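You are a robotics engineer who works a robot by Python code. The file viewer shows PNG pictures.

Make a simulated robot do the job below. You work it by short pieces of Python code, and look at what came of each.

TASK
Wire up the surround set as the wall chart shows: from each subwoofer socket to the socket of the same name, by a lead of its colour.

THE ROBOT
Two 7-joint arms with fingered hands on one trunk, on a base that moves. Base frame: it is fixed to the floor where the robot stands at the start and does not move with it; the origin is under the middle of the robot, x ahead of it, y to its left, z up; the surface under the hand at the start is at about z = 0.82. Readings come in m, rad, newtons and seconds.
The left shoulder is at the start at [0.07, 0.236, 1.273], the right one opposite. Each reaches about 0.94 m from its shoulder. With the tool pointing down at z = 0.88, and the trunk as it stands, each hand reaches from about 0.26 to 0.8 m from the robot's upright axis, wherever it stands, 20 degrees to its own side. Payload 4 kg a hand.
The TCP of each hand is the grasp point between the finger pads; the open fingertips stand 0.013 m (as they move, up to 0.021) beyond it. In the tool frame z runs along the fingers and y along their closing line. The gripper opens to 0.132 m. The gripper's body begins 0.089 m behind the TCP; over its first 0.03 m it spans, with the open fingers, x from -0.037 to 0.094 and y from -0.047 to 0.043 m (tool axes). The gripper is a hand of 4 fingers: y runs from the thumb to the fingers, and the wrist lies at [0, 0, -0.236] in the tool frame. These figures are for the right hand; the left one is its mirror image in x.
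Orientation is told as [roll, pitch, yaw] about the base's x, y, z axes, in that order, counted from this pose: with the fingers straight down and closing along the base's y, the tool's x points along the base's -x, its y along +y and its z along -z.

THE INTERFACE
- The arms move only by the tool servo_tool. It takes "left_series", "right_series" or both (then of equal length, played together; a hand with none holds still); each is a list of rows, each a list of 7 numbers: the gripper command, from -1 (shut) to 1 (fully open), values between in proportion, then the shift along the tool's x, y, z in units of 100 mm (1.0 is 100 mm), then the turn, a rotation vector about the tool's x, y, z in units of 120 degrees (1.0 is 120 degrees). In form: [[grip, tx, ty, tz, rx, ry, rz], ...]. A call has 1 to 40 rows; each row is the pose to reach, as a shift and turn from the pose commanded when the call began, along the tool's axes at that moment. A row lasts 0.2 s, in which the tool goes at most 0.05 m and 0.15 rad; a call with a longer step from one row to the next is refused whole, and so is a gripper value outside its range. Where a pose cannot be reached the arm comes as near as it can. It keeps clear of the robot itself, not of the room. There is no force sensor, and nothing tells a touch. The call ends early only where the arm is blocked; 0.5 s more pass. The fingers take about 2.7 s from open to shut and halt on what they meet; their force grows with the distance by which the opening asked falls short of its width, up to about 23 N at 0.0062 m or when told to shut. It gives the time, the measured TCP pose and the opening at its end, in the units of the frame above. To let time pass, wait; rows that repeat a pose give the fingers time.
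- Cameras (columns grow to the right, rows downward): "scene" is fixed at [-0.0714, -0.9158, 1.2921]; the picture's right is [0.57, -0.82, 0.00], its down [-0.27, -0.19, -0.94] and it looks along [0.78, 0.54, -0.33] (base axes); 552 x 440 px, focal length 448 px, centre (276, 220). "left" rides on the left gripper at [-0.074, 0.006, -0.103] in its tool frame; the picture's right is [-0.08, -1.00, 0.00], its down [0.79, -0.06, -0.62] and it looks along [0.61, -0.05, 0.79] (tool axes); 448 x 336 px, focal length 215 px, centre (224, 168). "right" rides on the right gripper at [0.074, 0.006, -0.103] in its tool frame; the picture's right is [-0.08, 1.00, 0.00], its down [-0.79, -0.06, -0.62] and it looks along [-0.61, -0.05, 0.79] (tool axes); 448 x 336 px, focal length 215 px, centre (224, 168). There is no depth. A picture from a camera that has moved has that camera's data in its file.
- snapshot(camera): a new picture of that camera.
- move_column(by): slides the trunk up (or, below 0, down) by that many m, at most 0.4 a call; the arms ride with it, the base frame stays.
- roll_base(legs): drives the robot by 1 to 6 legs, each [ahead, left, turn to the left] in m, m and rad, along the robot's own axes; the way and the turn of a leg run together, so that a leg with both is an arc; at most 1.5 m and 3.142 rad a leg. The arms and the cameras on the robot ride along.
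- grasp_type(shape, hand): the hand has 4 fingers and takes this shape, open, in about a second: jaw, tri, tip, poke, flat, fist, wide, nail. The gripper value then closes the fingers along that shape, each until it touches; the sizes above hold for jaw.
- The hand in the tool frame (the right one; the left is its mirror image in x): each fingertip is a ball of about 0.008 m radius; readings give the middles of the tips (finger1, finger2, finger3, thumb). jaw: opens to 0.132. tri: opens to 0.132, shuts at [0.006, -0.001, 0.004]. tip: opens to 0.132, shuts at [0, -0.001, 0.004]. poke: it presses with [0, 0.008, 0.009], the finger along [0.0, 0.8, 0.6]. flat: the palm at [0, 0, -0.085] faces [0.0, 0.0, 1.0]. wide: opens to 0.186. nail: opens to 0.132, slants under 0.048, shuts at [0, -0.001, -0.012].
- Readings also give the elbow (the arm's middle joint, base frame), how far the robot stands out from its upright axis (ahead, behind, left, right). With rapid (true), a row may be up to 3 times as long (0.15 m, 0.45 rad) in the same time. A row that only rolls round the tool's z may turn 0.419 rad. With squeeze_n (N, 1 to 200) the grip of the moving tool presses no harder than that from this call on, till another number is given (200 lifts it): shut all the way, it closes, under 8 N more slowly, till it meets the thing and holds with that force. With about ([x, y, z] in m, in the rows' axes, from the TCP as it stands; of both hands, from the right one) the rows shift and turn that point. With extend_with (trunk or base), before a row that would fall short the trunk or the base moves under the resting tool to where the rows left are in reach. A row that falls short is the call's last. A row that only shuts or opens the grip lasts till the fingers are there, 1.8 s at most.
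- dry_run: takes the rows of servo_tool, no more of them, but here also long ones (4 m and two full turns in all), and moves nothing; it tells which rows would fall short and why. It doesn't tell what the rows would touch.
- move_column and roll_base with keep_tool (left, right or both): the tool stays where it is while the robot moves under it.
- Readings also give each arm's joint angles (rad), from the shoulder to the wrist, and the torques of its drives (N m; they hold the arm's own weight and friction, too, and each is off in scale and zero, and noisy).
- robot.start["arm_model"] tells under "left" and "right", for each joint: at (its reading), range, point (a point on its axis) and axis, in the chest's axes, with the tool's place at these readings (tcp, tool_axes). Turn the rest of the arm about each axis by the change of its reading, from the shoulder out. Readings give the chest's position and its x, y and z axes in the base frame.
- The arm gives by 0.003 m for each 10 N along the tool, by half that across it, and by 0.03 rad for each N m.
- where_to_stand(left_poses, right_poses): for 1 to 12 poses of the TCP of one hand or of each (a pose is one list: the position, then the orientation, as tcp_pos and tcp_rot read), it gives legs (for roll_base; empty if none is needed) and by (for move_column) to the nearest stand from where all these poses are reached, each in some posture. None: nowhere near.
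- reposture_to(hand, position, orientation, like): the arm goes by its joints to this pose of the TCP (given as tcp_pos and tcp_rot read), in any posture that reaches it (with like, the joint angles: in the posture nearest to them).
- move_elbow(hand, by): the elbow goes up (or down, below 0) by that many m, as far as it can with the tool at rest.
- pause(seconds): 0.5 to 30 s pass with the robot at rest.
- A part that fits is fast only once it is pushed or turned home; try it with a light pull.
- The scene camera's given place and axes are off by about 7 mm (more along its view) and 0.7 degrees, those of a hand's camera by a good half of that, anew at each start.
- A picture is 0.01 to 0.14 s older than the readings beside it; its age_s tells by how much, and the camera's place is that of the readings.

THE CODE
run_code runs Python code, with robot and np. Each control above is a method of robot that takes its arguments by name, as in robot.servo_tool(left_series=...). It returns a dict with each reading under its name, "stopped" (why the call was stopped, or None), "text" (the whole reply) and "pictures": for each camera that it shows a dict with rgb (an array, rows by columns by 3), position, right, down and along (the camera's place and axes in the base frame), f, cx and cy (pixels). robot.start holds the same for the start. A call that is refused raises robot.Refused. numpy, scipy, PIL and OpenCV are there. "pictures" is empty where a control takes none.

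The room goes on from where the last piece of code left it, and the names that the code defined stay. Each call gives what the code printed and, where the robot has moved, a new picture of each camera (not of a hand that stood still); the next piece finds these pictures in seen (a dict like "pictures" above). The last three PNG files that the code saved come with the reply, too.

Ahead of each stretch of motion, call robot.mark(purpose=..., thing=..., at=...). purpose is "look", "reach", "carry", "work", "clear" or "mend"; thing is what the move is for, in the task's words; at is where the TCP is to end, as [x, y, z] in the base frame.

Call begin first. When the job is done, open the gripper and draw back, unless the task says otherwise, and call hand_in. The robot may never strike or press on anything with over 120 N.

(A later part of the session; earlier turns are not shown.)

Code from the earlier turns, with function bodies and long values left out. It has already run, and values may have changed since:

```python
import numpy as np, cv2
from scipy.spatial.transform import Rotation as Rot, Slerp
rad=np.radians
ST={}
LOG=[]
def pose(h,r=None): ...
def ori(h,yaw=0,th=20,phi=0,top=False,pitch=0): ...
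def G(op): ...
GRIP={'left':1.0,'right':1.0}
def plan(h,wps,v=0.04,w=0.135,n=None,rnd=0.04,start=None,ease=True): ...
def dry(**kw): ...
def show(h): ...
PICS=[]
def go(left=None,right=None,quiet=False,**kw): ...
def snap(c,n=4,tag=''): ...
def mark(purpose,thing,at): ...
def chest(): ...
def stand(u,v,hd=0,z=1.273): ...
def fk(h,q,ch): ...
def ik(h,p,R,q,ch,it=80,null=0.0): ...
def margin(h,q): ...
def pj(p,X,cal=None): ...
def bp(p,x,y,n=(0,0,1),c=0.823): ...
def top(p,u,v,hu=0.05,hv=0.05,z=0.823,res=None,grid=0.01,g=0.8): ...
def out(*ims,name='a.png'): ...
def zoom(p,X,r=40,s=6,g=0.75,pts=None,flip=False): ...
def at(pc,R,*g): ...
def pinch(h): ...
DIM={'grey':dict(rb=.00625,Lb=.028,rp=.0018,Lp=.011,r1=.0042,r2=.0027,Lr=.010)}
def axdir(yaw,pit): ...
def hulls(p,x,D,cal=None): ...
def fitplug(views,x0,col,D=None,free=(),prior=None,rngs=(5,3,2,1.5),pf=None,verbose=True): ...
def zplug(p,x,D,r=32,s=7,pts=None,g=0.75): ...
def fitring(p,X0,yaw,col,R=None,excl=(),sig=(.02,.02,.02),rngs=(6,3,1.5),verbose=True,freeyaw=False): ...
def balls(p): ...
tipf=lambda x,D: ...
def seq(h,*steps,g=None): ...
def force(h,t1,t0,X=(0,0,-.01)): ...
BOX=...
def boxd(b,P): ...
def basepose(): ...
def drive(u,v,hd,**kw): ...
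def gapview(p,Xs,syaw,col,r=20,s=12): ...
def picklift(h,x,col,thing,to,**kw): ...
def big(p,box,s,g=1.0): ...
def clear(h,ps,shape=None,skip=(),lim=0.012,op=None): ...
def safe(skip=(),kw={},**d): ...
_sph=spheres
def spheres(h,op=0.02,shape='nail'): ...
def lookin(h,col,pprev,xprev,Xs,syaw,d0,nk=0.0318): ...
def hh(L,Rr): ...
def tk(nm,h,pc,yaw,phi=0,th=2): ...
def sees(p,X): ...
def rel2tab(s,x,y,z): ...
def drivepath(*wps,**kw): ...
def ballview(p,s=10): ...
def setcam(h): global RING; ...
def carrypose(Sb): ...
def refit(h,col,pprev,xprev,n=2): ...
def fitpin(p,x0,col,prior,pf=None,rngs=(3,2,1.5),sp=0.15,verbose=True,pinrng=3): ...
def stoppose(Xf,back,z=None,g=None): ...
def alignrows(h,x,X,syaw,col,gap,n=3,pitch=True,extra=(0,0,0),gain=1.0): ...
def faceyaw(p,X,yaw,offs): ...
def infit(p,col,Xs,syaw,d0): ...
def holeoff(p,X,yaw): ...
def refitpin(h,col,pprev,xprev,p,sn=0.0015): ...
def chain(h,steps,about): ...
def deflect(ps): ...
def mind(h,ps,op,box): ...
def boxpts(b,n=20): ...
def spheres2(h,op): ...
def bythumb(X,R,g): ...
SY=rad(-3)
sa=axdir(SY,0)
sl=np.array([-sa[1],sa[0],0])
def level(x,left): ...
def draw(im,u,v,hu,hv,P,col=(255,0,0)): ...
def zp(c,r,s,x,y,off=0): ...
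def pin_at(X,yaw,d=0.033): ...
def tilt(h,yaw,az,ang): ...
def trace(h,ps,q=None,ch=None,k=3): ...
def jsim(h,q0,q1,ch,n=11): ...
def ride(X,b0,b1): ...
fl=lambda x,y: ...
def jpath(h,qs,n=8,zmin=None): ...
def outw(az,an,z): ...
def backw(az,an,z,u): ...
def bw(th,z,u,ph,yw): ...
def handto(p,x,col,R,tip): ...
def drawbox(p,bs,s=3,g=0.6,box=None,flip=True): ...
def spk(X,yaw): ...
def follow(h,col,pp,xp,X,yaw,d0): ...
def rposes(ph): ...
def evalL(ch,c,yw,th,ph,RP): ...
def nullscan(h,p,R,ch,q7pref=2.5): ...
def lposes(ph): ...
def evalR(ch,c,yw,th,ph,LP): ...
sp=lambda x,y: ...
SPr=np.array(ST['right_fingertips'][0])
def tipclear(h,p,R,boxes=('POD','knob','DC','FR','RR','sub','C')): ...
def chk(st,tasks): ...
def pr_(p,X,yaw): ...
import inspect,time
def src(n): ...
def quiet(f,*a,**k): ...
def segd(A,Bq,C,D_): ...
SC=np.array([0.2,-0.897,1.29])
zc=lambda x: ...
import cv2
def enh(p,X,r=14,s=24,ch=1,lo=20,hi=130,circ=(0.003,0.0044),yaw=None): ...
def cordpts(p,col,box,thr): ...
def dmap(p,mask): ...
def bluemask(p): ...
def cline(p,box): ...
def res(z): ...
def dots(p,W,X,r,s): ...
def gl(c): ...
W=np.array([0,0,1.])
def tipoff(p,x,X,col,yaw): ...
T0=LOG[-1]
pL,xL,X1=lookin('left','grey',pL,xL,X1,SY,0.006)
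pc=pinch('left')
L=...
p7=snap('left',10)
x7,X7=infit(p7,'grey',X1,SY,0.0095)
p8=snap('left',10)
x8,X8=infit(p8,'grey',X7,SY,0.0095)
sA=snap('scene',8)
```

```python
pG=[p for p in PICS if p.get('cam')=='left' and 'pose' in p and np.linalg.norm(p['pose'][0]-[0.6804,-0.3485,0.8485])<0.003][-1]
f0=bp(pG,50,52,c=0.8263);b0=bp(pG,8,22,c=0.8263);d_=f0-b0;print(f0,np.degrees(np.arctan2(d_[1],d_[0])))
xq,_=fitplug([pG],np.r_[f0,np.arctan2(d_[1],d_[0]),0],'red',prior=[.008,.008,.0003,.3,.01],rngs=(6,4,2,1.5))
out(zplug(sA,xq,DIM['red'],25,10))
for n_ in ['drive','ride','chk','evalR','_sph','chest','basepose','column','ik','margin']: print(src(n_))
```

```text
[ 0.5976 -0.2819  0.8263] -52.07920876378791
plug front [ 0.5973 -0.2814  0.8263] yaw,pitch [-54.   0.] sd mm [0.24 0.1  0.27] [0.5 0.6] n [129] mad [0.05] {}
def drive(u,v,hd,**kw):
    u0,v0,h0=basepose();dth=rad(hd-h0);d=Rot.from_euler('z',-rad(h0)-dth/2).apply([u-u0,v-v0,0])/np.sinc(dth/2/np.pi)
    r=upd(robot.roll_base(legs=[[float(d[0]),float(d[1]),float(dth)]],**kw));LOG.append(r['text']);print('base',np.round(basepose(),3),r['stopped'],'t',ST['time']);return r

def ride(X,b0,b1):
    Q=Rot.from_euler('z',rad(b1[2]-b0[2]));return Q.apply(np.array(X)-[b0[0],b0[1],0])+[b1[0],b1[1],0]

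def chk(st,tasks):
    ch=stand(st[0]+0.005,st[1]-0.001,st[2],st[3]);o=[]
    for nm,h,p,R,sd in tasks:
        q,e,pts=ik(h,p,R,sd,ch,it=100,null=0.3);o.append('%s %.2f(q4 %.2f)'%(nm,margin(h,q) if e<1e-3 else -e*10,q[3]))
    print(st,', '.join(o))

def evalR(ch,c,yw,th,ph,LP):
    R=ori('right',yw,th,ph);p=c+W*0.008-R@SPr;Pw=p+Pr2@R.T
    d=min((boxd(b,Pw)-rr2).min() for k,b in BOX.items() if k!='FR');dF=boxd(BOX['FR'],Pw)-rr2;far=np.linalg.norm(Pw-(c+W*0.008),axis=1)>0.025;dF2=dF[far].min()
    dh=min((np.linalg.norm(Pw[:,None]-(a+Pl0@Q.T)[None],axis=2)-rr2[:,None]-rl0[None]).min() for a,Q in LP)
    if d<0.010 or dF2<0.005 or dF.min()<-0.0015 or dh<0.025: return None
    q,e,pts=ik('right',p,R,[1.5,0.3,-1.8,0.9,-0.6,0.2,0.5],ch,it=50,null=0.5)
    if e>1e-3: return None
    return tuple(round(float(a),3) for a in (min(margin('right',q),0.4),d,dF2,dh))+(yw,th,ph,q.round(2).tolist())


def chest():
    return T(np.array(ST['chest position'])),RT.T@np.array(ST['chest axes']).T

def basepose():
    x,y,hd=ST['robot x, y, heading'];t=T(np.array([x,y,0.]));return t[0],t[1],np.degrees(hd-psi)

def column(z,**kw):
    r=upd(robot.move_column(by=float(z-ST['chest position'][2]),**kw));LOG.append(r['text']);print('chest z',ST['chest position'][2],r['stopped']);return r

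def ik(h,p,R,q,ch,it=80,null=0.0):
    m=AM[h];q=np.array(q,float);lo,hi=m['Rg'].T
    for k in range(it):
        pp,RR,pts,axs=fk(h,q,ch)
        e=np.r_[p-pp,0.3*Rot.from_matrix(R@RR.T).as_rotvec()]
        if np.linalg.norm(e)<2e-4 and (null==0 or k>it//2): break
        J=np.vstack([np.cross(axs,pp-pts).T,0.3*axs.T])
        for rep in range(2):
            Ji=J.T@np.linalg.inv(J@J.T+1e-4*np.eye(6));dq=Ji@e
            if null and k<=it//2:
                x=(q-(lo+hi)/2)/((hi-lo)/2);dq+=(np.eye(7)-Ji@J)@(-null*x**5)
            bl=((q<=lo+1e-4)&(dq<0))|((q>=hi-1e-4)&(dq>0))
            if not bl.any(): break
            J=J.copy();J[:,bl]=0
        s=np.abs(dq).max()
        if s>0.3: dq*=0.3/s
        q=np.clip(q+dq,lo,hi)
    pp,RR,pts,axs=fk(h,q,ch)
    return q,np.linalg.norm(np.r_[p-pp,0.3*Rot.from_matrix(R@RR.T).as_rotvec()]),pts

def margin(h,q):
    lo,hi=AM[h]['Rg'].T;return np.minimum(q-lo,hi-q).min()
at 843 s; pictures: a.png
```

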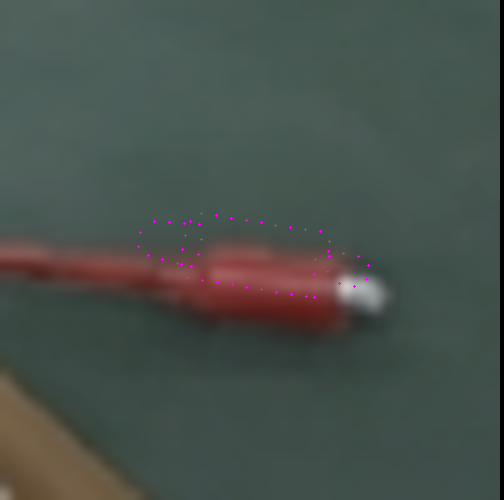

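```python
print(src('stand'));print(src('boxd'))
Pr2,rr2,nr2=_sph('right',0.021,'nail');Pl0,rl0,nl0=spheres('left',0.0)
print([(i,nr2[i],Pr2[i].round(3).tolist(),float(rr2[i])) for i in range(len(nr2)) if nr2[i] in('spare','tip','cam','housing')],SPr,ST['right_fingertips'])
b0_=basepose();print(b0_,chest()[0],stand(b0_[0],b0_[1],b0_[2],1.22)[0])
gq=np.array([0.573,-0.265,0.8288]);qL=np.array([1.89,1.0,-2.19,2.3,-1.14,-0.08,0.5])
tasks=[('pick','left',*at(gq,ori('left',-52,3,3)),qL),('hov','left',*at(gq+[0,0,0.05],ori('left',-52,3,3)),qL),('ins','left',*at((0.70,-0.243,0.868),ori('left',0,8,5)),qL),('ins0','left',*at((0.675,-0.243,0.868),ori('left',0,-2,5)),qL)]
for hd in (-17.5,-8,0,8,14):
    for z in (1.22,1.28): chk((0.216,-0.386,hd,z),tasks)
```

```text
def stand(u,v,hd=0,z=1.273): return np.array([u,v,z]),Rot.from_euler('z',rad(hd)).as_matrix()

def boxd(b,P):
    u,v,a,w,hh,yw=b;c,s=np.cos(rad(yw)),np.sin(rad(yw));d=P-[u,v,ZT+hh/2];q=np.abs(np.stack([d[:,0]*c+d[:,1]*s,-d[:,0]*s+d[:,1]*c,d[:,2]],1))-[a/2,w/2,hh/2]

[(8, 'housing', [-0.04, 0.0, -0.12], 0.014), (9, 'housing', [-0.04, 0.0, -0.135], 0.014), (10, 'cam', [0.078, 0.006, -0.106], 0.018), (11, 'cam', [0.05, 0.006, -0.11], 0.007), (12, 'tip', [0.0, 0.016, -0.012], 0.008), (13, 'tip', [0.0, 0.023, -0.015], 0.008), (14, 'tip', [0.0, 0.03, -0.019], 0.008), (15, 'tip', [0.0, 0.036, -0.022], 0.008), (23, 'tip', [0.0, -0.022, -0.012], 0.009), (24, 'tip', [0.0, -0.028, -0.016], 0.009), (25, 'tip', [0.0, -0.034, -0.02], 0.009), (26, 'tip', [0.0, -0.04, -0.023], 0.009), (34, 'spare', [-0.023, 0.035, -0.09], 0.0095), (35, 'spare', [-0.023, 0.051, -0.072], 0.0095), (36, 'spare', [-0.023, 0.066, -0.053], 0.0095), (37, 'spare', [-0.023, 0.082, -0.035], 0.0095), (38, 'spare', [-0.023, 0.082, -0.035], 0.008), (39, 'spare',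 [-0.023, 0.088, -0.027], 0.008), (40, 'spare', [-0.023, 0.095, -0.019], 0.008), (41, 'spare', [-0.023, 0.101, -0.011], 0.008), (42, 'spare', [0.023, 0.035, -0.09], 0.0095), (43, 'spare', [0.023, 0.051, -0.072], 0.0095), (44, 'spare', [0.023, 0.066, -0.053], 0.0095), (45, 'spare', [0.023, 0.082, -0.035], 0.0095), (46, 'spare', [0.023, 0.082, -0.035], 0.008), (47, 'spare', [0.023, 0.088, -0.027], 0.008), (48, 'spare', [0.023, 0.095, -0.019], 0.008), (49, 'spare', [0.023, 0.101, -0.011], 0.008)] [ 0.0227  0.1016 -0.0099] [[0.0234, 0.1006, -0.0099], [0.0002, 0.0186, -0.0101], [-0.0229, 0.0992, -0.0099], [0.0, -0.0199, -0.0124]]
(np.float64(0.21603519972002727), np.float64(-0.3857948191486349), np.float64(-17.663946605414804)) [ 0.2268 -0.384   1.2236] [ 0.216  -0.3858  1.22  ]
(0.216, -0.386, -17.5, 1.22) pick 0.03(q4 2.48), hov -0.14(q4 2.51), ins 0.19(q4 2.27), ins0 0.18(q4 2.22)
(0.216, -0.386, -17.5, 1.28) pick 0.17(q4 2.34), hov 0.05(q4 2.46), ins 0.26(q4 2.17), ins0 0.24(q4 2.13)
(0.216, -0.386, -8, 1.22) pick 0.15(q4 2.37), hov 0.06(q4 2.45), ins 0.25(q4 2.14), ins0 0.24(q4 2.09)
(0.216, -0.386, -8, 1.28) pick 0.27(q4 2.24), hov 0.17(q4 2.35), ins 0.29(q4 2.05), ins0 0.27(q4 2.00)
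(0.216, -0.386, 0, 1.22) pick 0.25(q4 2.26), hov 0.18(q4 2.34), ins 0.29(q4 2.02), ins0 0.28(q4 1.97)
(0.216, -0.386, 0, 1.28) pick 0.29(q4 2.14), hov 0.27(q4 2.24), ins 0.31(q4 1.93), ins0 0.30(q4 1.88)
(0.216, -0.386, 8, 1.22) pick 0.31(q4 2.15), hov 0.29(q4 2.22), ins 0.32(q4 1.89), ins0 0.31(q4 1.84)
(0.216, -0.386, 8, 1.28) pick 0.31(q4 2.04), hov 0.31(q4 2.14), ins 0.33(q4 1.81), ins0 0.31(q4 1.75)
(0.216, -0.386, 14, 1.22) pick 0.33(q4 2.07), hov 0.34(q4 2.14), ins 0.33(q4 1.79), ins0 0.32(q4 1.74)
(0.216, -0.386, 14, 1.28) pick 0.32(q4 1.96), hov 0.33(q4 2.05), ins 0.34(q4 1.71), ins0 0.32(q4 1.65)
at 843 s; pictures: none, as the robot has not moved
```

```python
LPs=[at((u_,-0.243,0.868),ori('left',0,th_,4)) for u_,th_ in ((0.675,-2),(0.692,-2),(0.705,8))]
WL=np.vstack([a_+Pl0@Q_.T for a_,Q_ in LPs]);rL=np.tile(rl0,3)
cD=np.array([0.828,-0.256,0.9043]);cands=[]
contacts={'spareA':49,'spareB':41,'finger':12,'thumb':23}
oth=[b for k_,b in BOX.items() if k_!='DC']
for yw in range(-180,180,15):
  for az in range(-15,150,15):
    for ang in (10,20,30,40,50,60):
      R_=tilt('right',yw,az,ang)
      for cn,ci in contacts.items():
        p_=cD+W*rr2[ci]-R_@Pr2[ci];Pw=p_+Pr2@R_.T
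        dF=boxd(BOX['DC'],Pw)-rr2
        if dF.min()<-0.001: continue
        far=np.linalg.norm(Pw-Pw[ci],axis=1)>0.022;dF2=dF[far].min()
        if dF2<0.006: continue
        do=min((boxd(b,Pw)-rr2).min() for b in oth)
        if do<0.02: continue
        dh=(np.linalg.norm(Pw[:,None]-WL[None],axis=2)-rr2[:,None]-rL[None]).min()
        if dh<0.035: continue
        cands.append((yw,az,ang,cn,round(do,3),round(dF2,3),round(dh,3),p_,R_))
print(len(cands))
qR0=np.array(ST['right_joint angles']);resu=[]
for hd in (8,):
    ch_=stand(0.216+0.011*np.cos(rad(hd)),-0.386+0.011*np.sin(rad(hd)),hd,1.2236)
    qLi=ik('left',*LPs[2],qL,ch_,it=80,null=0.3)[2]
    for c_ in cands:
        wr=c_[7]-c_[8][:,2]*0.236;sh=ch_[0]+ch_[1]@np.array([0.06,-0.236,0])
        if np.linalg.norm(wr-sh)>0.68: continue
        q,e,pts=ik('right',c_[7],c_[8],qR0,ch_,it=50,null=0.5)
        if e<1e-3 and margin('right',q)>0.2: resu.append((hd,)+c_[:7]+(round(margin('right',q),2),round(segd(pts[3],pts[5],qLi[3],qLi[5]),2),q.round(2).tolist()))
resu.sort(key=lambda r:-min(r[5],r[7]/2,r[6]*3));print(len(resu))
for r_ in resu[:32]: print(*r_)
```

```text
467
268
8 75 75 20 spareA 0.049 0.016 0.091 0.37 0.24 [1.62, -0.03, -1.88, 0.66, -1.08, 0.42, -0.35]
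8 60 45 20 spareA 0.05 0.015 0.09 0.35 0.23 [1.63, 0.15, -1.75, 1.03, -1.11, 0.06, 0.01]
8 75 60 20 spareA 0.054 0.015 0.091 0.36 0.23 [1.62, 0.04, -1.78, 0.82, -1.1, 0.21, -0.32]
8 75 90 20 spareA 0.046 0.015 0.091 0.27 0.23 [1.64, -0.13, -2.2, 0.52, -0.91, 0.79, -0.21]
8 75 45 30 spareA 0.054 0.02 0.087 0.44 0.21 [1.57, 0.25, -1.62, 1.22, -1.02, -0.14, -0.23]
8 60 30 30 spareA 0.054 0.02 0.086 0.39 0.2 [1.61, 0.28, -1.67, 1.33, -1.07, -0.26, 0.1]
8 60 30 20 spareA 0.052 0.014 0.088 0.32 0.21 [1.67, 0.12, -1.78, 1.06, -1.15, -0.01, 0.06]
8 60 60 20 spareA 0.042 0.016 0.091 0.37 0.25 [1.61, 0.14, -1.75, 0.94, -1.1, 0.17, -0.05]
8 75 45 20 spareA 0.062 0.014 0.09 0.34 0.22 [1.64, 0.06, -1.76, 0.92, -1.12, 0.09, -0.26]
8 75 60 30 spareA 0.042 0.022 0.089 0.47 0.24 [1.54, 0.25, -1.61, 1.11, -0.99, 0.02, -0.3]
8 90 60 20 spareA 0.065 0.014 0.084 0.36 0.22 [1.64, -0.04, -1.8, 0.74, -1.1, 0.25, -0.56]
8 90 75 20 spareA 0.064 0.015 0.084 0.29 0.22 [1.65, -0.11, -1.97, 0.59, -1.04, 0.51, -0.55]
8 60 30 40 spareA 0.045 0.023 0.083 0.48 0.18 [1.5, 0.4, -1.56, 1.54, -0.99, -0.51, 0.06]
8 75 30 30 spareA 0.062 0.016 0.081 0.38 0.19 [1.62, 0.2, -1.68, 1.26, -1.08, -0.24, -0.15]
8 75 45 40 spareA 0.045 0.023 0.081 0.57 0.21 [1.46, 0.4, -1.51, 1.44, -0.9, -0.32, -0.28]
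8 90 90 30 spareA 0.051 0.019 0.081 0.38 0.25 [1.6, -0.02, -1.91, 0.6, -0.94, 0.64, -0.58]
8 60 45 30 spareA 0.04 0.022 0.09 0.45 0.22 [1.55, 0.33, -1.61, 1.29, -1.01, -0.16, 0.01]
8 90 75 30 spareA 0.053 0.022 0.08 0.47 0.25 [1.57, 0.13, -1.67, 0.89, -0.99, 0.26, -0.59]
8 90 60 30 spareA 0.06 0.02 0.079 0.47 0.23 [1.57, 0.19, -1.63, 1.08, -1.0, 0.04, -0.53]
8 90 45 30 spareA 0.064 0.016 0.078 0.44 0.2 [1.59, 0.19, -1.64, 1.18, -1.03, -0.13, -0.46]
8 90 75 40 spareA 0.041 0.02 0.075 0.6 0.26 [1.48, 0.3, -1.55, 1.09, -0.87, 0.18, -0.61]
8 90 60 40 spareA 0.049 0.023 0.074 0.6 0.23 [1.47, 0.36, -1.52, 1.3, -0.87, -0.09, -0.56]
8 105 75 20 spareA 0.04 0.014 0.074 0.24 0.21 [1.67, -0.16, -2.0, 0.58, -1.02, 0.54, -0.76]
8 45 15 30 spareA 0.041 0.02 0.073 0.32 0.18 [1.68, 0.26, -1.78, 1.41, -1.14, -0.31, 0.49]
8 90 90 40 spareA 0.036 0.017 0.077 0.53 0.28 [1.51, 0.13, -1.7, 0.74, -0.9, 0.54, -0.65]
8 90 45 40 spareA 0.061 0.021 0.071 0.55 0.19 [1.5, 0.35, -1.53, 1.42, -0.91, -0.32, -0.49]
8 45 15 20 spareA 0.035 0.014 0.086 0.29 0.2 [1.71, 0.15, -1.84, 1.18, -1.18, -0.05, 0.41]
8 60 75 20 spareA 0.035 0.015 0.091 0.37 0.26 [1.6, 0.08, -1.8, 0.79, -1.1, 0.33, -0.1]
8 90 60 50 spareA 0.036 0.021 0.07 0.77 0.24 [1.36, 0.49, -1.45, 1.46, -0.69, -0.16, -0.63]
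8 105 75 30 spareA 0.049 0.02 0.07 0.47 0.23 [1.59, 0.09, -1.68, 0.9, -0.99, 0.26, -0.8]
8 105 90 30 spareA 0.045 0.022 0.07 0.35 0.24 [1.62, -0.05, -1.9, 0.62, -0.94, 0.62, -0.8]
8 105 60 30 spareA 0.052 0.016 0.069 0.47 0.21 [1.59, 0.15, -1.64, 1.07, -1.0, 0.04, -0.74]
at 843 s; pictures: none, as the robot has not moved
```

```python
p,R=pose('left');g0=G(0.02)
L=[(p,R,g0)]+[(a,b,g0) for a,b,c in plan('left',[(p-R[:,2]*0.03+np.array([-0.003,0.002,0]),R),(p-R[:,2]*0.085+np.array([-0.012,0.0,0]),R)],v=0.026)]
mark('clear','grey plug in subwoofer RR',L[-1][0]);safe(left=L)
pl=snap('left',6);sA=snap('scene',6);out(big(pl,(0,0,448,336),2),big(sA,(220,150,430,340),3.5)[::-1,::-1].copy())
b0_=basepose();b1_=(b0_[0],b0_[1],8.0);Qb=Rot.from_euler('z',rad(b1_[2]-b0_[2])).as_matrix()
RD=tilt('right',70,42,40);pD=cD+W*0.008-RD@SPr;print(pD)
hov=(pD+W*0.085,RD);pre=(ride(hov[0],b1_,b0_),Qb.T@RD)
L=plan('left',[at((0.80,-0.19,1.01),ori('left',-20,3,0),G(0.018)),at((0.675,-0.25,0.975),ori('left',-50,3,3),G(0.018))],v=0.035,rnd=0.05)
Rr=plan('right',[pre]);n_=max(len(L),len(Rr))
L=plan('left',[at((0.80,-0.19,1.01),ori('left',-20,3,0),G(0.018)),at((0.675,-0.25,0.975),ori('left',-50,3,3),G(0.018))],v=0.035,rnd=0.05,n=n_);Rr=plan('right',[pre],n=n_)
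print(len(L),len(Rr));oL=trace('left',L);oR=trace('right',Rr);print(hh(L,Rr),clear('left',L,lim=0.03),clear('right',Rr,lim=0.05),dry(left=L,right=Rr)[:80])
sw=[(ride(pre[0],b0_,(b0_[0],b0_[1],h_)),Rot.from_euler('z',rad(h_-b0_[2])).as_matrix()@pre[1],GRIP['right']) for h_ in np.linspace(b0_[2],8,12)]
clear('right',sw,lim=0.06);hh([L[-1]],sw)
ptsR=fk('right',oR[-1][3],chest())[2];print('elbow to scene cam',min(segd(ptsR[1],ptsR[3],SC,SC),segd(ptsR[3],ptsR[5],SC,SC)),min(np.linalg.norm(x[2]-SC) for x in oR))
```

```text
left 6 rows; near: sub-palm 12mm@0
t 845.6 rows 6 err mm [-2.7 -1.5  1.2] deg [-0.01 -0.11 -0.  ]
left tcp [ 0.9086 -0.1416  1.0034] z [ 0.111  0.167 -0.98 ] y [-0.029 -0.985 -0.171] open 0.02 q [ 2.18  0.81 -2.29  1.49 -1.41  0.23  0.83] elbow [ 0.64 -0.02  1.36]
[ 0.9242 -0.2758  0.9483]
11 11
max err 0.0001 min margin 0.03 elbows [[0.64, -0.01, 1.34], [0.62, 0.03, 1.33], [0.61, 0.05, 1.32], [0.61, 0.05, 1.31], [0.61, 0.05, 1.31]] q [ 2.09  1.07 -2.    2.34 -1.36  0.21  0.68]
max err 0.0000 min margin 0.22 elbows [[0.45, -0.83, 1.38], [0.47, -0.83, 1.36], [0.48, -0.84, 1.32], [0.49, -0.83, 1.27], [0.5, -0.83, 1.26]] q [ 1.68  0.42 -1.57  1.49 -0.99 -0.22 -0.06]
hands apart 0.244 at row 6 (spare-spare)
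left 11 rows; near: 
right 11 rows; near: 
0.24360738907222812 True True every row is in reach
left fingertips at the last pose, as now bent (base frame)
right 12 rows; near: 
hands apart 0.103 at row 11 (thumb-spare)
elbow to scene cam 0.23191691408110982 0.2805168916429098
at 846 s; pictures: scene, left, a.png
```

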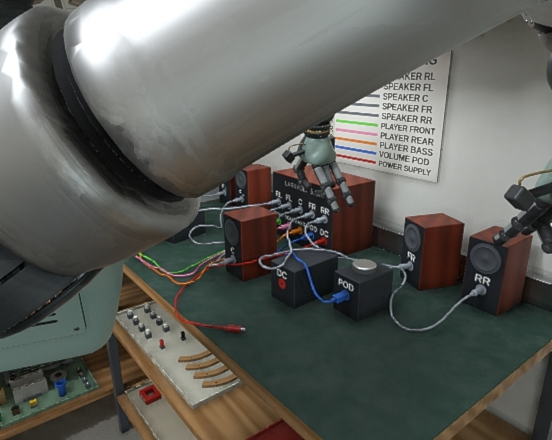

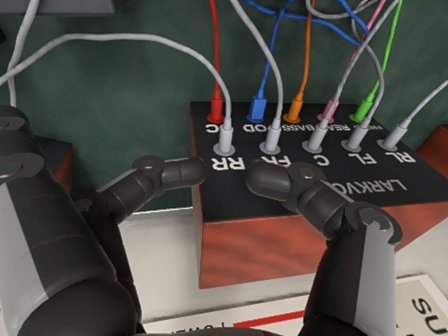

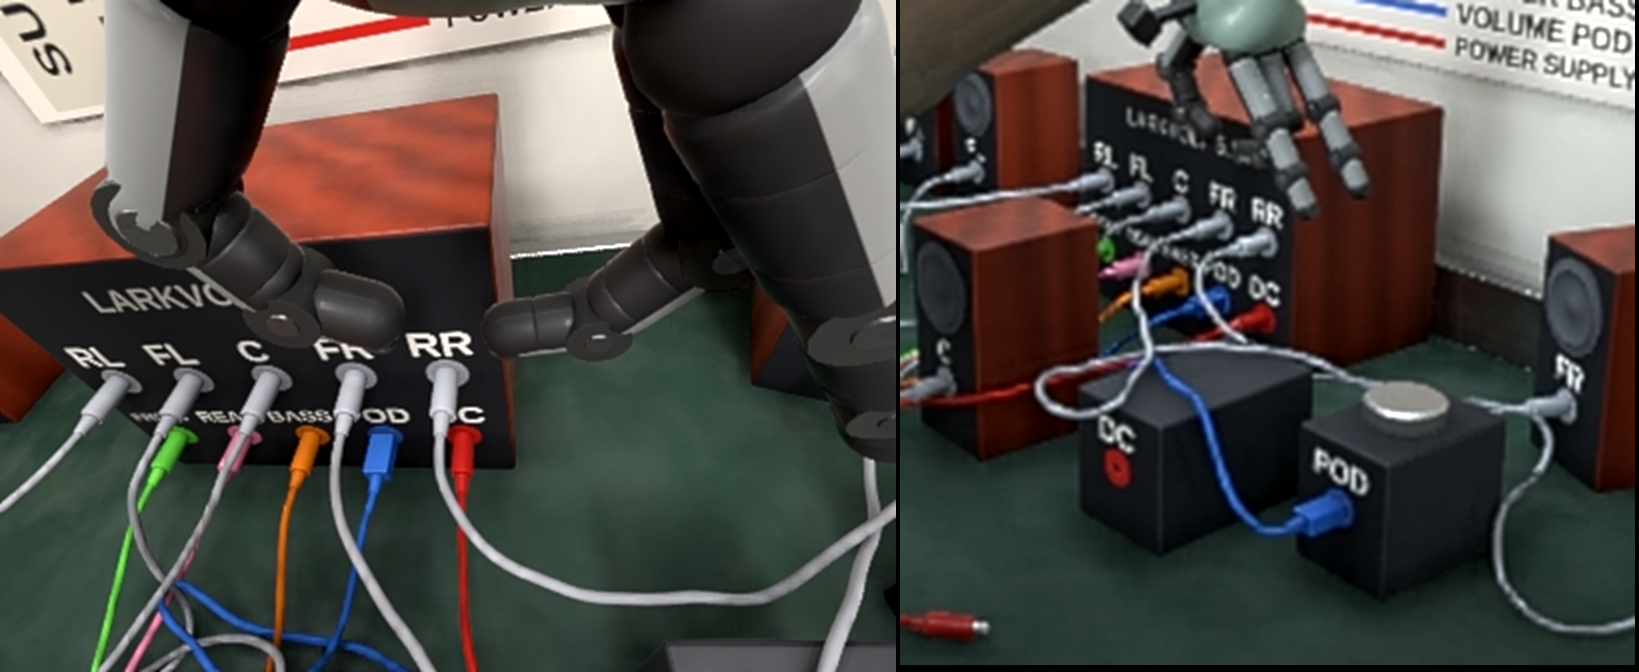

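```python
mark('reach','red lead (free plug) and power supply',L[-1][0]);safe(left=L,right=Rr)
time.sleep(.3);pT=snap('left',8);out(big(pT,(0,0,448,336),2),top(pT,0.79,-0.26,0.11,0.1,z=0.9065,grid=0.02,res=0.00033))
```

```text
left 11 rows; near: 
right 11 rows; near: 
t 848.2 rows 11 err mm [-1.4  1.5 -0.5] deg [-0.26 -0.02 -0.12]
left tcp [ 0.6716 -0.251   0.9625] z [-0.006 -0.078 -0.997] y [-0.766 -0.64   0.055] open 0.0197 q [ 2.23  1.06 -2.16  2.37 -1.28  0.22  0.69] elbow [0.6  0.05 1.33]
t 848.2 rows 11 err mm [ 0.8  2.  -0.7] deg [ 0.01  0.07 -0.08]
right tcp [ 0.9031 -0.5901  1.0326] z [ 0.616  0.181 -0.767] y [-0.594  0.746 -0.301] open 0.0209 q [ 2.02  0.32 -2.11  1.56 -0.63 -0.02  0.24] elbow [ 0.49 -0.81  1.36]
at 848 s; pictures: scene, right, left, a.png
```

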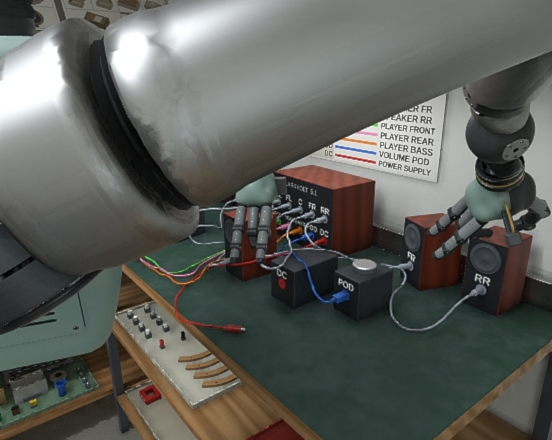

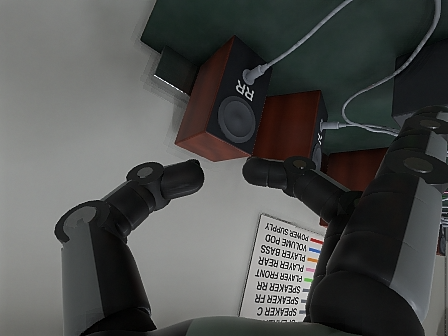

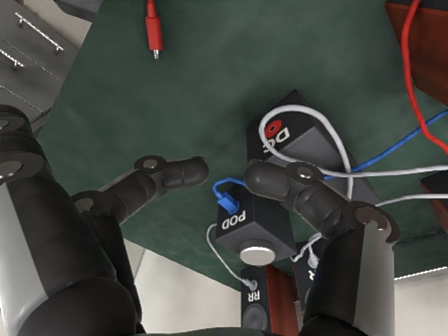

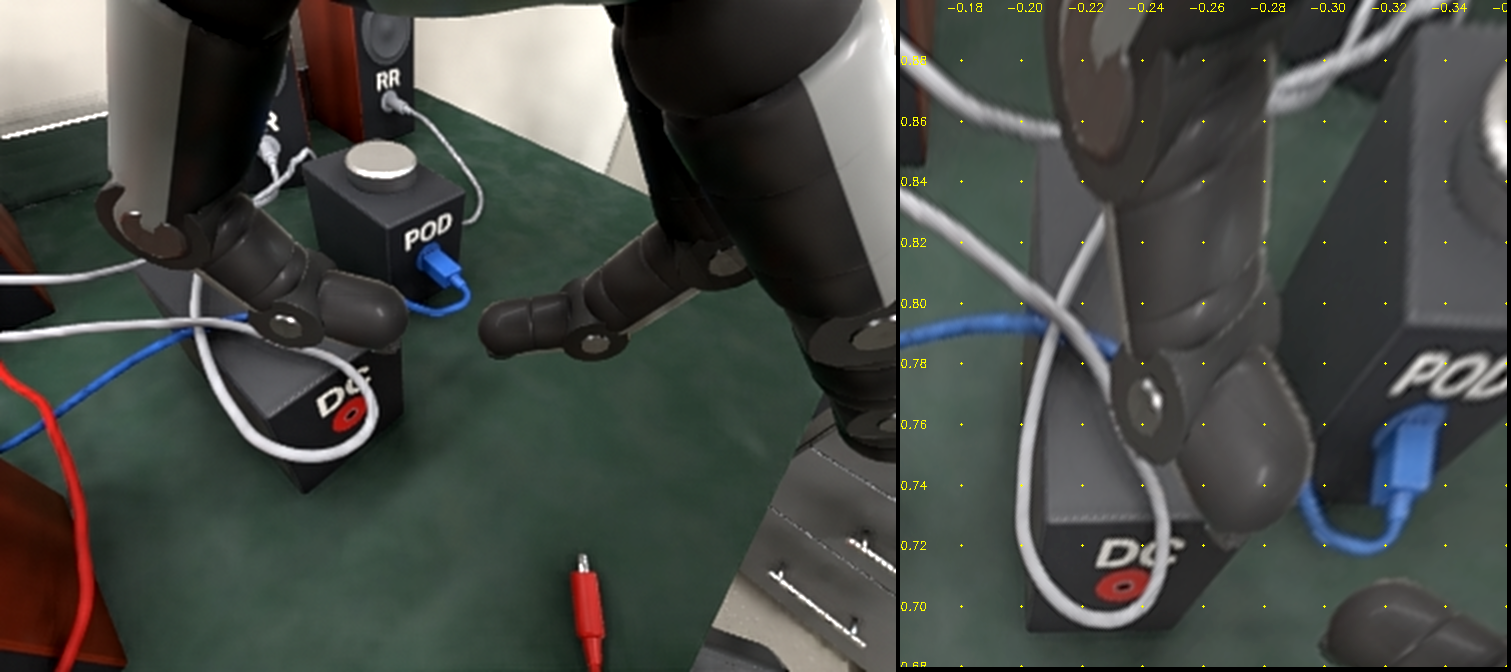

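```python
sA=snap('scene',10)
# loop centre line in the left picture (from the enlarged, upright crop)
LP_=np.array([(200,330),(205,370),(225,410),(255,442),(300,456),(340,447),(365,428),(372,405),(360,380),(335,360),(300,345),(250,327),(200,322)],float)
px_=np.c_[447.5-(LP_[:,0]+.5)/2,335.5-(LP_[:,1]+.5)/2]
ring_s=pj(sA,np.array([0.733,-0.243,0.865]));print(ring_s)
XD,_=fitring(pT,np.array([0.733,-0.243,0.865]),0,'red',sig=(.003,.003,.001),rngs=(4,3,2))
I_=sA['rgb'].astype(float);m_=(I_[...,0]-I_[...,1]>50);m_[:276]=0;m_[294:]=0;m_[:,:274]=0;m_[:,292:]=0;ys_,xs_=np.nonzero(m_);off_=np.array([xs_.mean(),ys_.mean()])-pj(sA,XD);print('scene offset',off_)
x0_,y0_,s_=248,236,14;Iz=cv2.resize(sA['rgb'][y0_:y0_+56,x0_:x0_+72],None,fx=s_,fy=s_,interpolation=cv2.INTER_CUBIC).copy()
for z_,col_ in ((0.885,(255,255,0)),(0.90,(0,255,0)),(0.915,(255,0,255))):
    for a_ in px_:
        q_=pj(sA,bp(pT,*a_,c=z_))+off_;cv2.circle(Iz,(int((q_[0]-x0_+.5)*s_),int((q_[1]-y0_+.5)*s_)),3,col_,-1)
out(Iz);print(np.array([bp(pT,*a_,c=0.90) for a_ in px_]).round(3))
xq,_=fitplug([pT],xq,'red',prior=[.008,.008,.0003,.3,.01],rngs=(6,4,2,1.5))
```

```text
[281.6426 279.7943]
ring [ 0.7295 -0.2451  0.865 ] yaw 0.0 sd mm [0.5  0.24 0.89] n 72 mad 0.23
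scene offset [0.5165 2.3593]
[[ 0.797 -0.212  0.9  ]
 [ 0.773 -0.203  0.9  ]
 [ 0.748 -0.199  0.9  ]
 [ 0.726 -0.2    0.9  ]
 [ 0.708 -0.21   0.9  ]
 [ 0.701 -0.223  0.9  ]
 [ 0.701 -0.236  0.9  ]
 [ 0.707 -0.245  0.9  ]
 [ 0.721 -0.249  0.9  ]
 [ 0.738 -0.248  0.9  ]
 [ 0.757 -0.241  0.9  ]
 [ 0.783 -0.23   0.9  ]
 [ 0.802 -0.214  0.9  ]]
plug front [ 0.5986 -0.283   0.8263] yaw,pitch [-49.6   0. ] sd mm [0.18 0.22 0.3 ] [0.4 0.6] n [93] mad [0.07] {}
at 848 s; pictures: a.png
```

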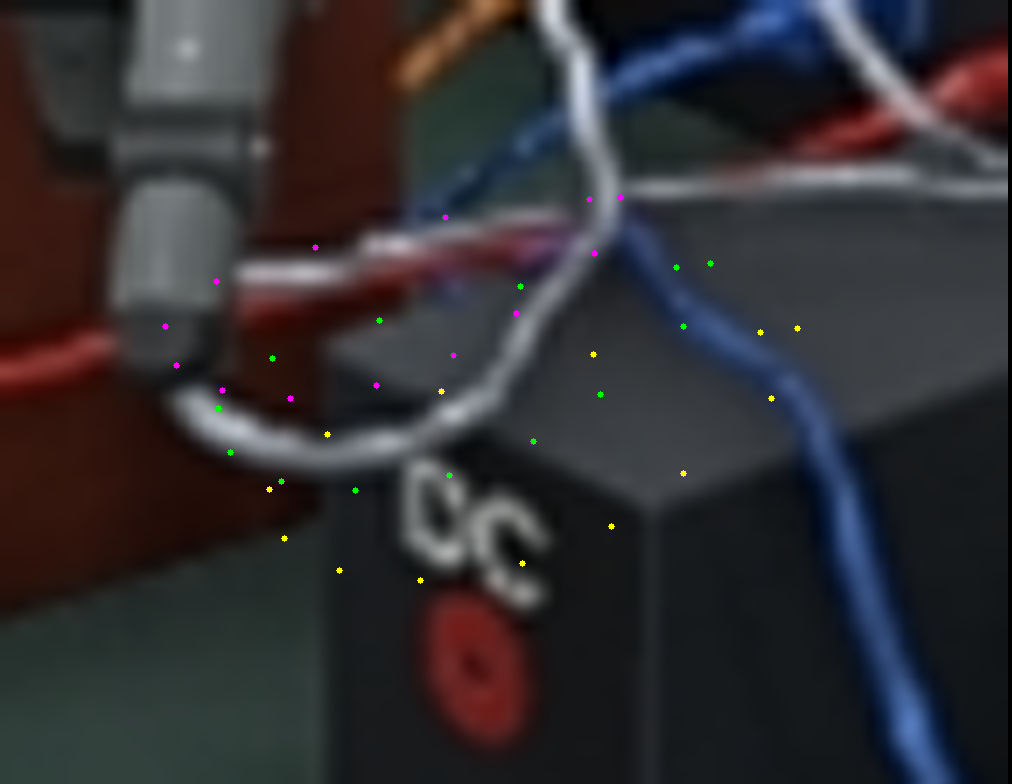

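```python
b0_=basepose()
mark('reach','red lead (free plug) and power supply',pose('left')[0])
r_=drive(b0_[0],b0_[1],8.0,keep_tool='left')
for h_ in ('left','right'): show(h_)
time.sleep(.3);pr=snap('right',6);sA=snap('scene',4);pl=snap('left',4)
P_,R_=pose('right');print('fingertip',P_+R_@SPr)
out(big(pr,(0,0,448,336),1.6),big(pl,(0,0,448,336),1.6),sA['rgb'])
```

```text
base [ 0.216 -0.383  7.775] None t 852.2
left tcp [ 0.6725 -0.2507  0.9641] z [-0.005 -0.078 -0.997] y [-0.765 -0.642  0.054] open 0.0197 q [ 2.07  0.41 -2.02  1.98 -1.09  0.34  0.55] elbow [0.54 0.01 1.37]
right tcp [ 0.9244 -0.2773  1.0329] z [ 0.481  0.428 -0.765] y [-0.855  0.422 -0.301] open 0.0209 q [ 2.04  0.32 -2.13  1.57 -0.62 -0.01  0.26] elbow [ 0.64 -0.65  1.36]
fingertip [ 0.8283 -0.2568  0.997 ]
at 852 s; pictures: scene, right, a.png
```

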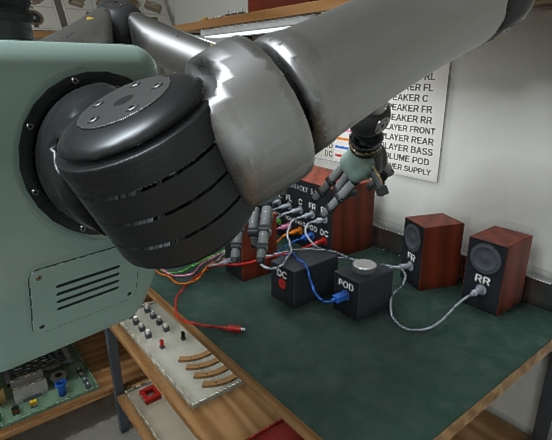

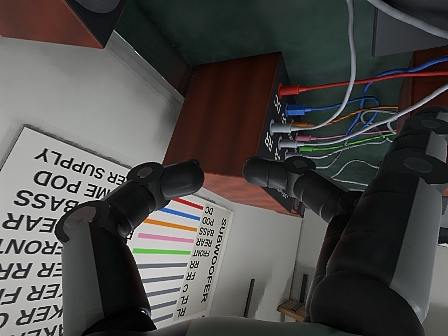

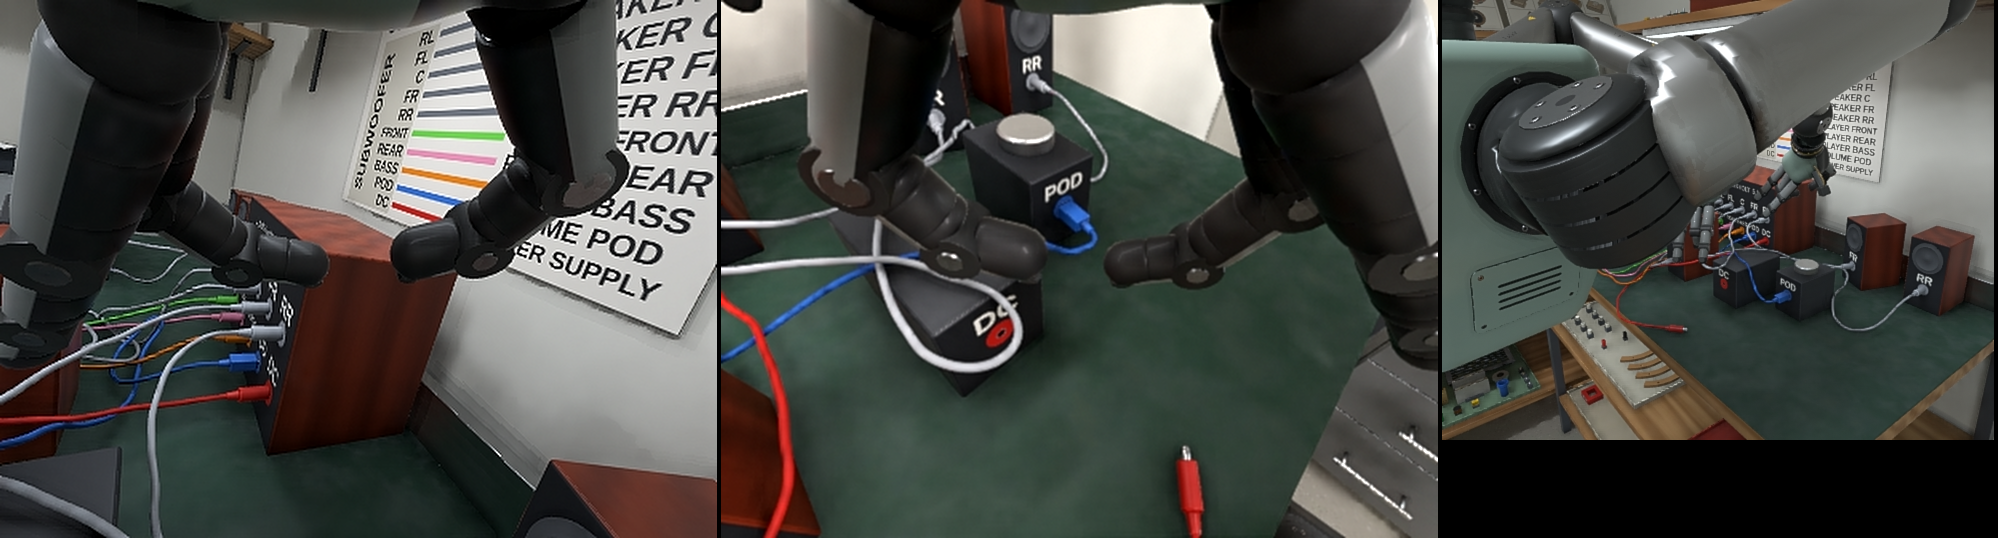

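```python
xq,_=fitplug([pl],xq,'red',prior=[.008,.008,.0003,.3,.01],rngs=(6,4,2,1.5))
gp=xq[:3]-axdir(xq[3],0)*0.0318;gp[2]=0.8288;Rh=ori('left',np.degrees(xq[3]),3,3)
cD=np.array([0.817,-0.259,0.9043]);pD=cD+W*0.008-RD@SPr
wl=[at(gp+[0.004,0,0.07],Rh,G(0.018)),at(gp+[0,0,0.03],Rh,G(0.018))]
L=plan('left',wl,v=0.03,rnd=0.04);Rr=plan('right',[(pD+W*0.016,RD)],n=len(L));print(len(L),len(Rr),gp)
trace('left',L);trace('right',Rr);clear('right',Rr,lim=0.06)
if hh(L,Rr)>0.035:
    mark('reach','red lead (free plug) and power supply',L[-1][0]);safe(left=L,right=Rr)
    time.sleep(.4);pH=snap('left',6,'hover');pr=snap('right',6)
    xr,_=fitplug([pH],xq,'red',prior=[.005,.005,.0003,.1,.01],rngs=(6,4,2,1.5));gp=xr[:3]-axdir(xr[3],0)*0.0318;print(((xr-xq)[:3]*1e3).round(1),pinch('left')-gp)
    P_,R_=pose('right');print('fingertip',P_+R_@SPr)
    out(zplug(pH,xr,DIM['red'],45,6),big(snap('scene',6),(250,190,400,320),4.5)[::-1,::-1].copy())
```

```text
plug front [ 0.5994 -0.2834  0.8263] yaw,pitch [-49.3   0. ] sd mm [0.18 0.22 0.3 ] [0.4 0.6] n [93] mad [0.06] {}
7 7 [ 0.5786 -0.2593  0.8288]
max err 0.0000 min margin 0.29 elbows [[0.54, 0.02, 1.35], [0.55, 0.03, 1.31], [0.56, 0.03, 1.26], [0.56, 0.03, 1.26]] q [ 1.72  0.44 -1.97  2.2  -1.15 -0.08  0.72]
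max err 0.0000 min margin 0.50 elbows [[0.66, -0.67, 1.28], [0.66, -0.68, 1.22], [0.66, -0.68, 1.2], [0.66, -0.68, 1.2]] q [ 1.49  0.44 -1.49  1.53 -0.96 -0.37 -0.15]
right 7 rows; near: DC-spare 17mm@6, DC-finger 56mm@6, knob-spare 59mm@6, DC-tip 59mm@6, knob-cam 59mm@6
hands apart 0.115 at row 0 (thumb-spare)
left 7 rows; near: 
right 7 rows; near: 
t 854.8 rows 7 err mm [ 0.  -0.8  1.4] deg [-0.21  0.09 -0.15]
left tcp [ 0.5767 -0.2627  0.8482] z [-0.007 -0.077 -0.997] y [-0.759 -0.649  0.056] open 0.0197 q [ 1.84  0.39 -2.11  2.22 -1.   -0.05  0.74] elbow [0.56 0.01 1.3 ]
t 854.8 rows 7 err mm [-0.2 -1.1 -1.6] deg [0.01 0.16 0.1 ]
right tcp [ 0.913  -0.2799  0.9627] z [ 0.475  0.431 -0.767] y [-0.86   0.414 -0.299] open 0.0209 q [ 1.92  0.32 -2.16  1.59 -0.55 -0.13  0.22] elbow [ 0.65 -0.65  1.33]
plug front [ 0.5988 -0.2842  0.8264] yaw,pitch [-49.5  -0.2] sd mm [0.23 0.25 0.28] [0.3 0.6] n [90] mad [0.12] {}
[-0.6 -0.8  0. ] [ 0.0006 -0.      0.0339]
fingertip [ 0.8167 -0.2603  0.927 ]
at 855 s; pictures: scene, right, left, a.png
```

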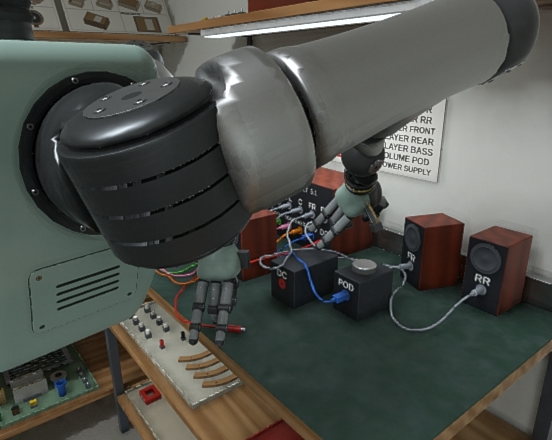

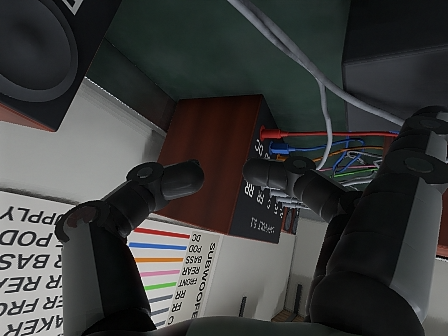

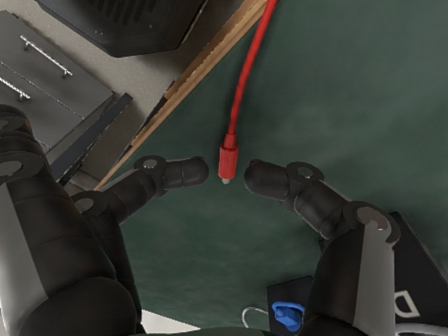

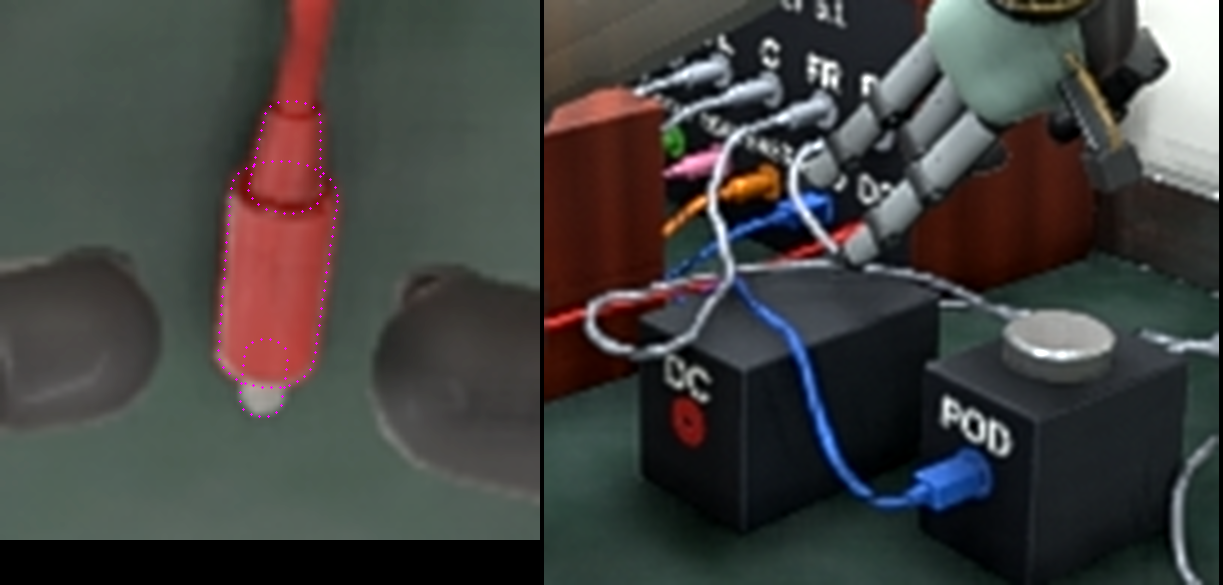

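```python
setcam('left');pL,xL=picklift('left',xr,'red','red lead to the power supply',XD-np.array([0.05,0,0]),th=3,phi=3,op=0.018)
pL,xL=refitpin('left','red',pL,xL,pL);out(zplug(pL,xL,DIM['red'],32,8),name='b.png')
```

```text
left 5 rows; near: bench-tip -1mm@4, bench-spare 4mm@4, bench-thumb 6mm@4
closed 0.0095 closed 0.0048 [[-0.0227, 0.0951, -0.006], [0.001, 0.0072, -0.0119], [0.0231, 0.0958, -0.0069], [-0.0001, -0.0133, -0.0143]] [ 0.5796 -0.2598  0.8278]
plug front [ 0.6023 -0.2846  0.8264] yaw,pitch [-51.3  -0.2] sd mm [0.44 0.47 0.42] [0.4 0.6] n [68] mad [0.09] {}
plug front [ 0.6011 -0.2844  0.8491] yaw,pitch [-51.4   0.9] sd mm [0.61 0.67 0.68] [0.6 2.6] n [58] mad [0.08] {}
open 0.0016 in-hand shift mm [-0.4 -0.1 -1.8]
plug front [ 0.6015 -0.2848  0.8485] yaw,pitch [-51.3  -0.6] sd mm [0.64 0.71 0.66] [0.6 1.2] n [58] mad [0.07] {}
  body only: pitch 0.8 z 0.8488; pin edge strength 37
in hand [ 2.7 -3.4 -9.7] [1.7 3.7]
at 858 s; pictures: scene, left, a.png, b.png
```

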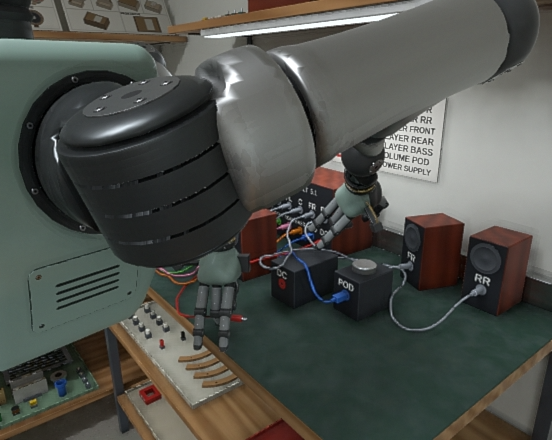

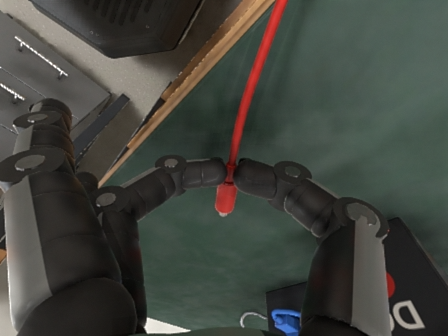

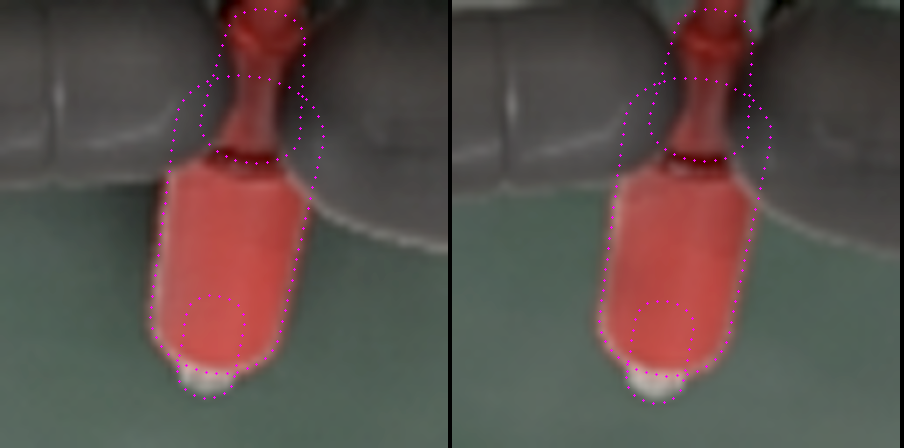

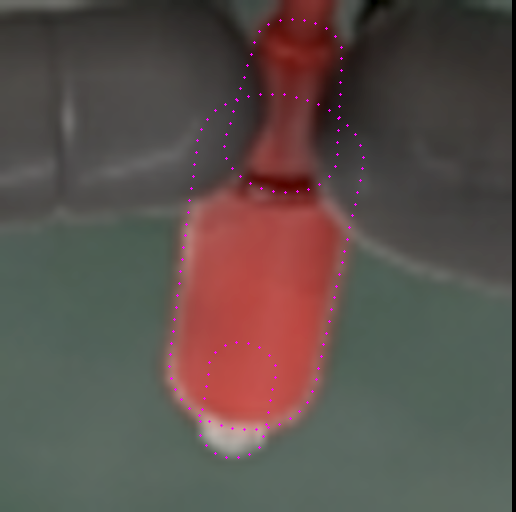

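```python
DY=0.0;da=axdir(DY,0);dl=np.array([-da[1],da[0],0]);TR0=LOG[-1]
Rg=ori('left',0,0,4);g=handto(pL,xL,'red',Rg,XD-da*0.024)
wl=[(g[0]-da*0.03+[0,-0.003,0.0],ori('left',-14,1,4)),g]
L=plan('left',wl,v=0.022,w=0.12,rnd=0.02);P_,R_=pose('right')
Rr=plan('right',[(P_-W*0.0225,R_)],n=len(L));print(len(L),len(Rr));trace('left',L)
if hh(L,Rr)>0.035 and clear('left',L) and dry(left=L,right=Rr).startswith('every row'):
    go(left=L,right=Rr,squeeze_n=11)
    time.sleep(.4);force('right',LOG[-1],TR0,tuple(SPr));P_,R_=pose('right');print('fingertip',P_+R_@np.array(ST['right_fingertips'][0]),ST['right_fingertips'])
    p2=snap('left',8);pL,xL=refitpin('left','red',pL,xL,p2)
    X1,e=fitring(p2,XD,DY,'red',excl=hulls(p2,xL,DIM['red'])+balls(p2),rngs=(8,5,3,2,1.5),sig=(.004,.004,.001));print((tipf(xL,DIM['red'])-X1)*1e3,pr_(p2,X1,DY),np.degrees(xL[3:5]))
    out(zplug(pL,xL,DIM['red'],50,6),big(snap('scene',6),(230,190,400,330),4.3)[::-1,::-1].copy())
```

```text
9 9
max err 0.0000 min margin 0.31 elbows [[0.56, 0.02, 1.25], [0.56, 0.03, 1.26], [0.56, 0.02, 1.27], [0.56, 0.02, 1.27]] q [ 1.74  0.43 -1.96  1.93 -1.16  0.05  1.34]
hands apart 0.107 at row 8 (housing-spare)
left 9 rows; near: bench-spare 11mm@0
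t 860.8 rows 9 err mm [-0.6 -1.4 -0.8] deg [ 0.16  0.34 -0.05]
left tcp [ 0.6609 -0.2492  0.8574] z [-0.006 -0.067 -0.998] y [-0.    -0.998  0.067] open 0.0007 q [ 1.82  0.4  -2.05  1.95 -1.07  0.09  1.38] elbow [0.57 0.01 1.29]
t 860.8 rows 9 err mm [3.  0.5 4.6] deg [ 0.24  0.77 -0.02]
right tcp [ 0.9159 -0.2794  0.9449] z [ 0.466  0.435 -0.771] y [-0.863  0.415 -0.287] open 0.0209 q [ 1.89  0.32 -2.17  1.57 -0.52 -0.13  0.2 ] elbow [ 0.66 -0.65  1.31]
force on hand [3.2 0.4 5.4] resid [ 0.1 -0.   0.   0.2  0.1 -0.1 -0.2]
fingertip [ 0.817  -0.2605  0.912 ] [[0.0228, 0.1027, -0.0125], [0.0002, 0.0186, -0.0101], [-0.0229, 0.0992, -0.0099], [0.0, -0.0199, -0.0124]]
plug front [ 0.6954 -0.2465  0.8643] yaw,pitch [-2.1 -5. ] sd mm [0.91 0.1  0.72] [0.6 1.2] n [59] mad [0.06] {}
  body only: pitch -3.8 z 0.8645; pin edge strength 32
in hand [ 2.8 -3.1 -9.9] [1.7 4.7]
ring [ 0.7273 -0.2452  0.8673] yaw 0.0 sd mm [0.47 0.05 0.32] n 72 mad 0.07
[-22.4557  -1.6584  -3.8129] [-64.   -1.    2.5] [-2.1026 -4.9529]
at 861 s; pictures: scene, right, left, a.png
```

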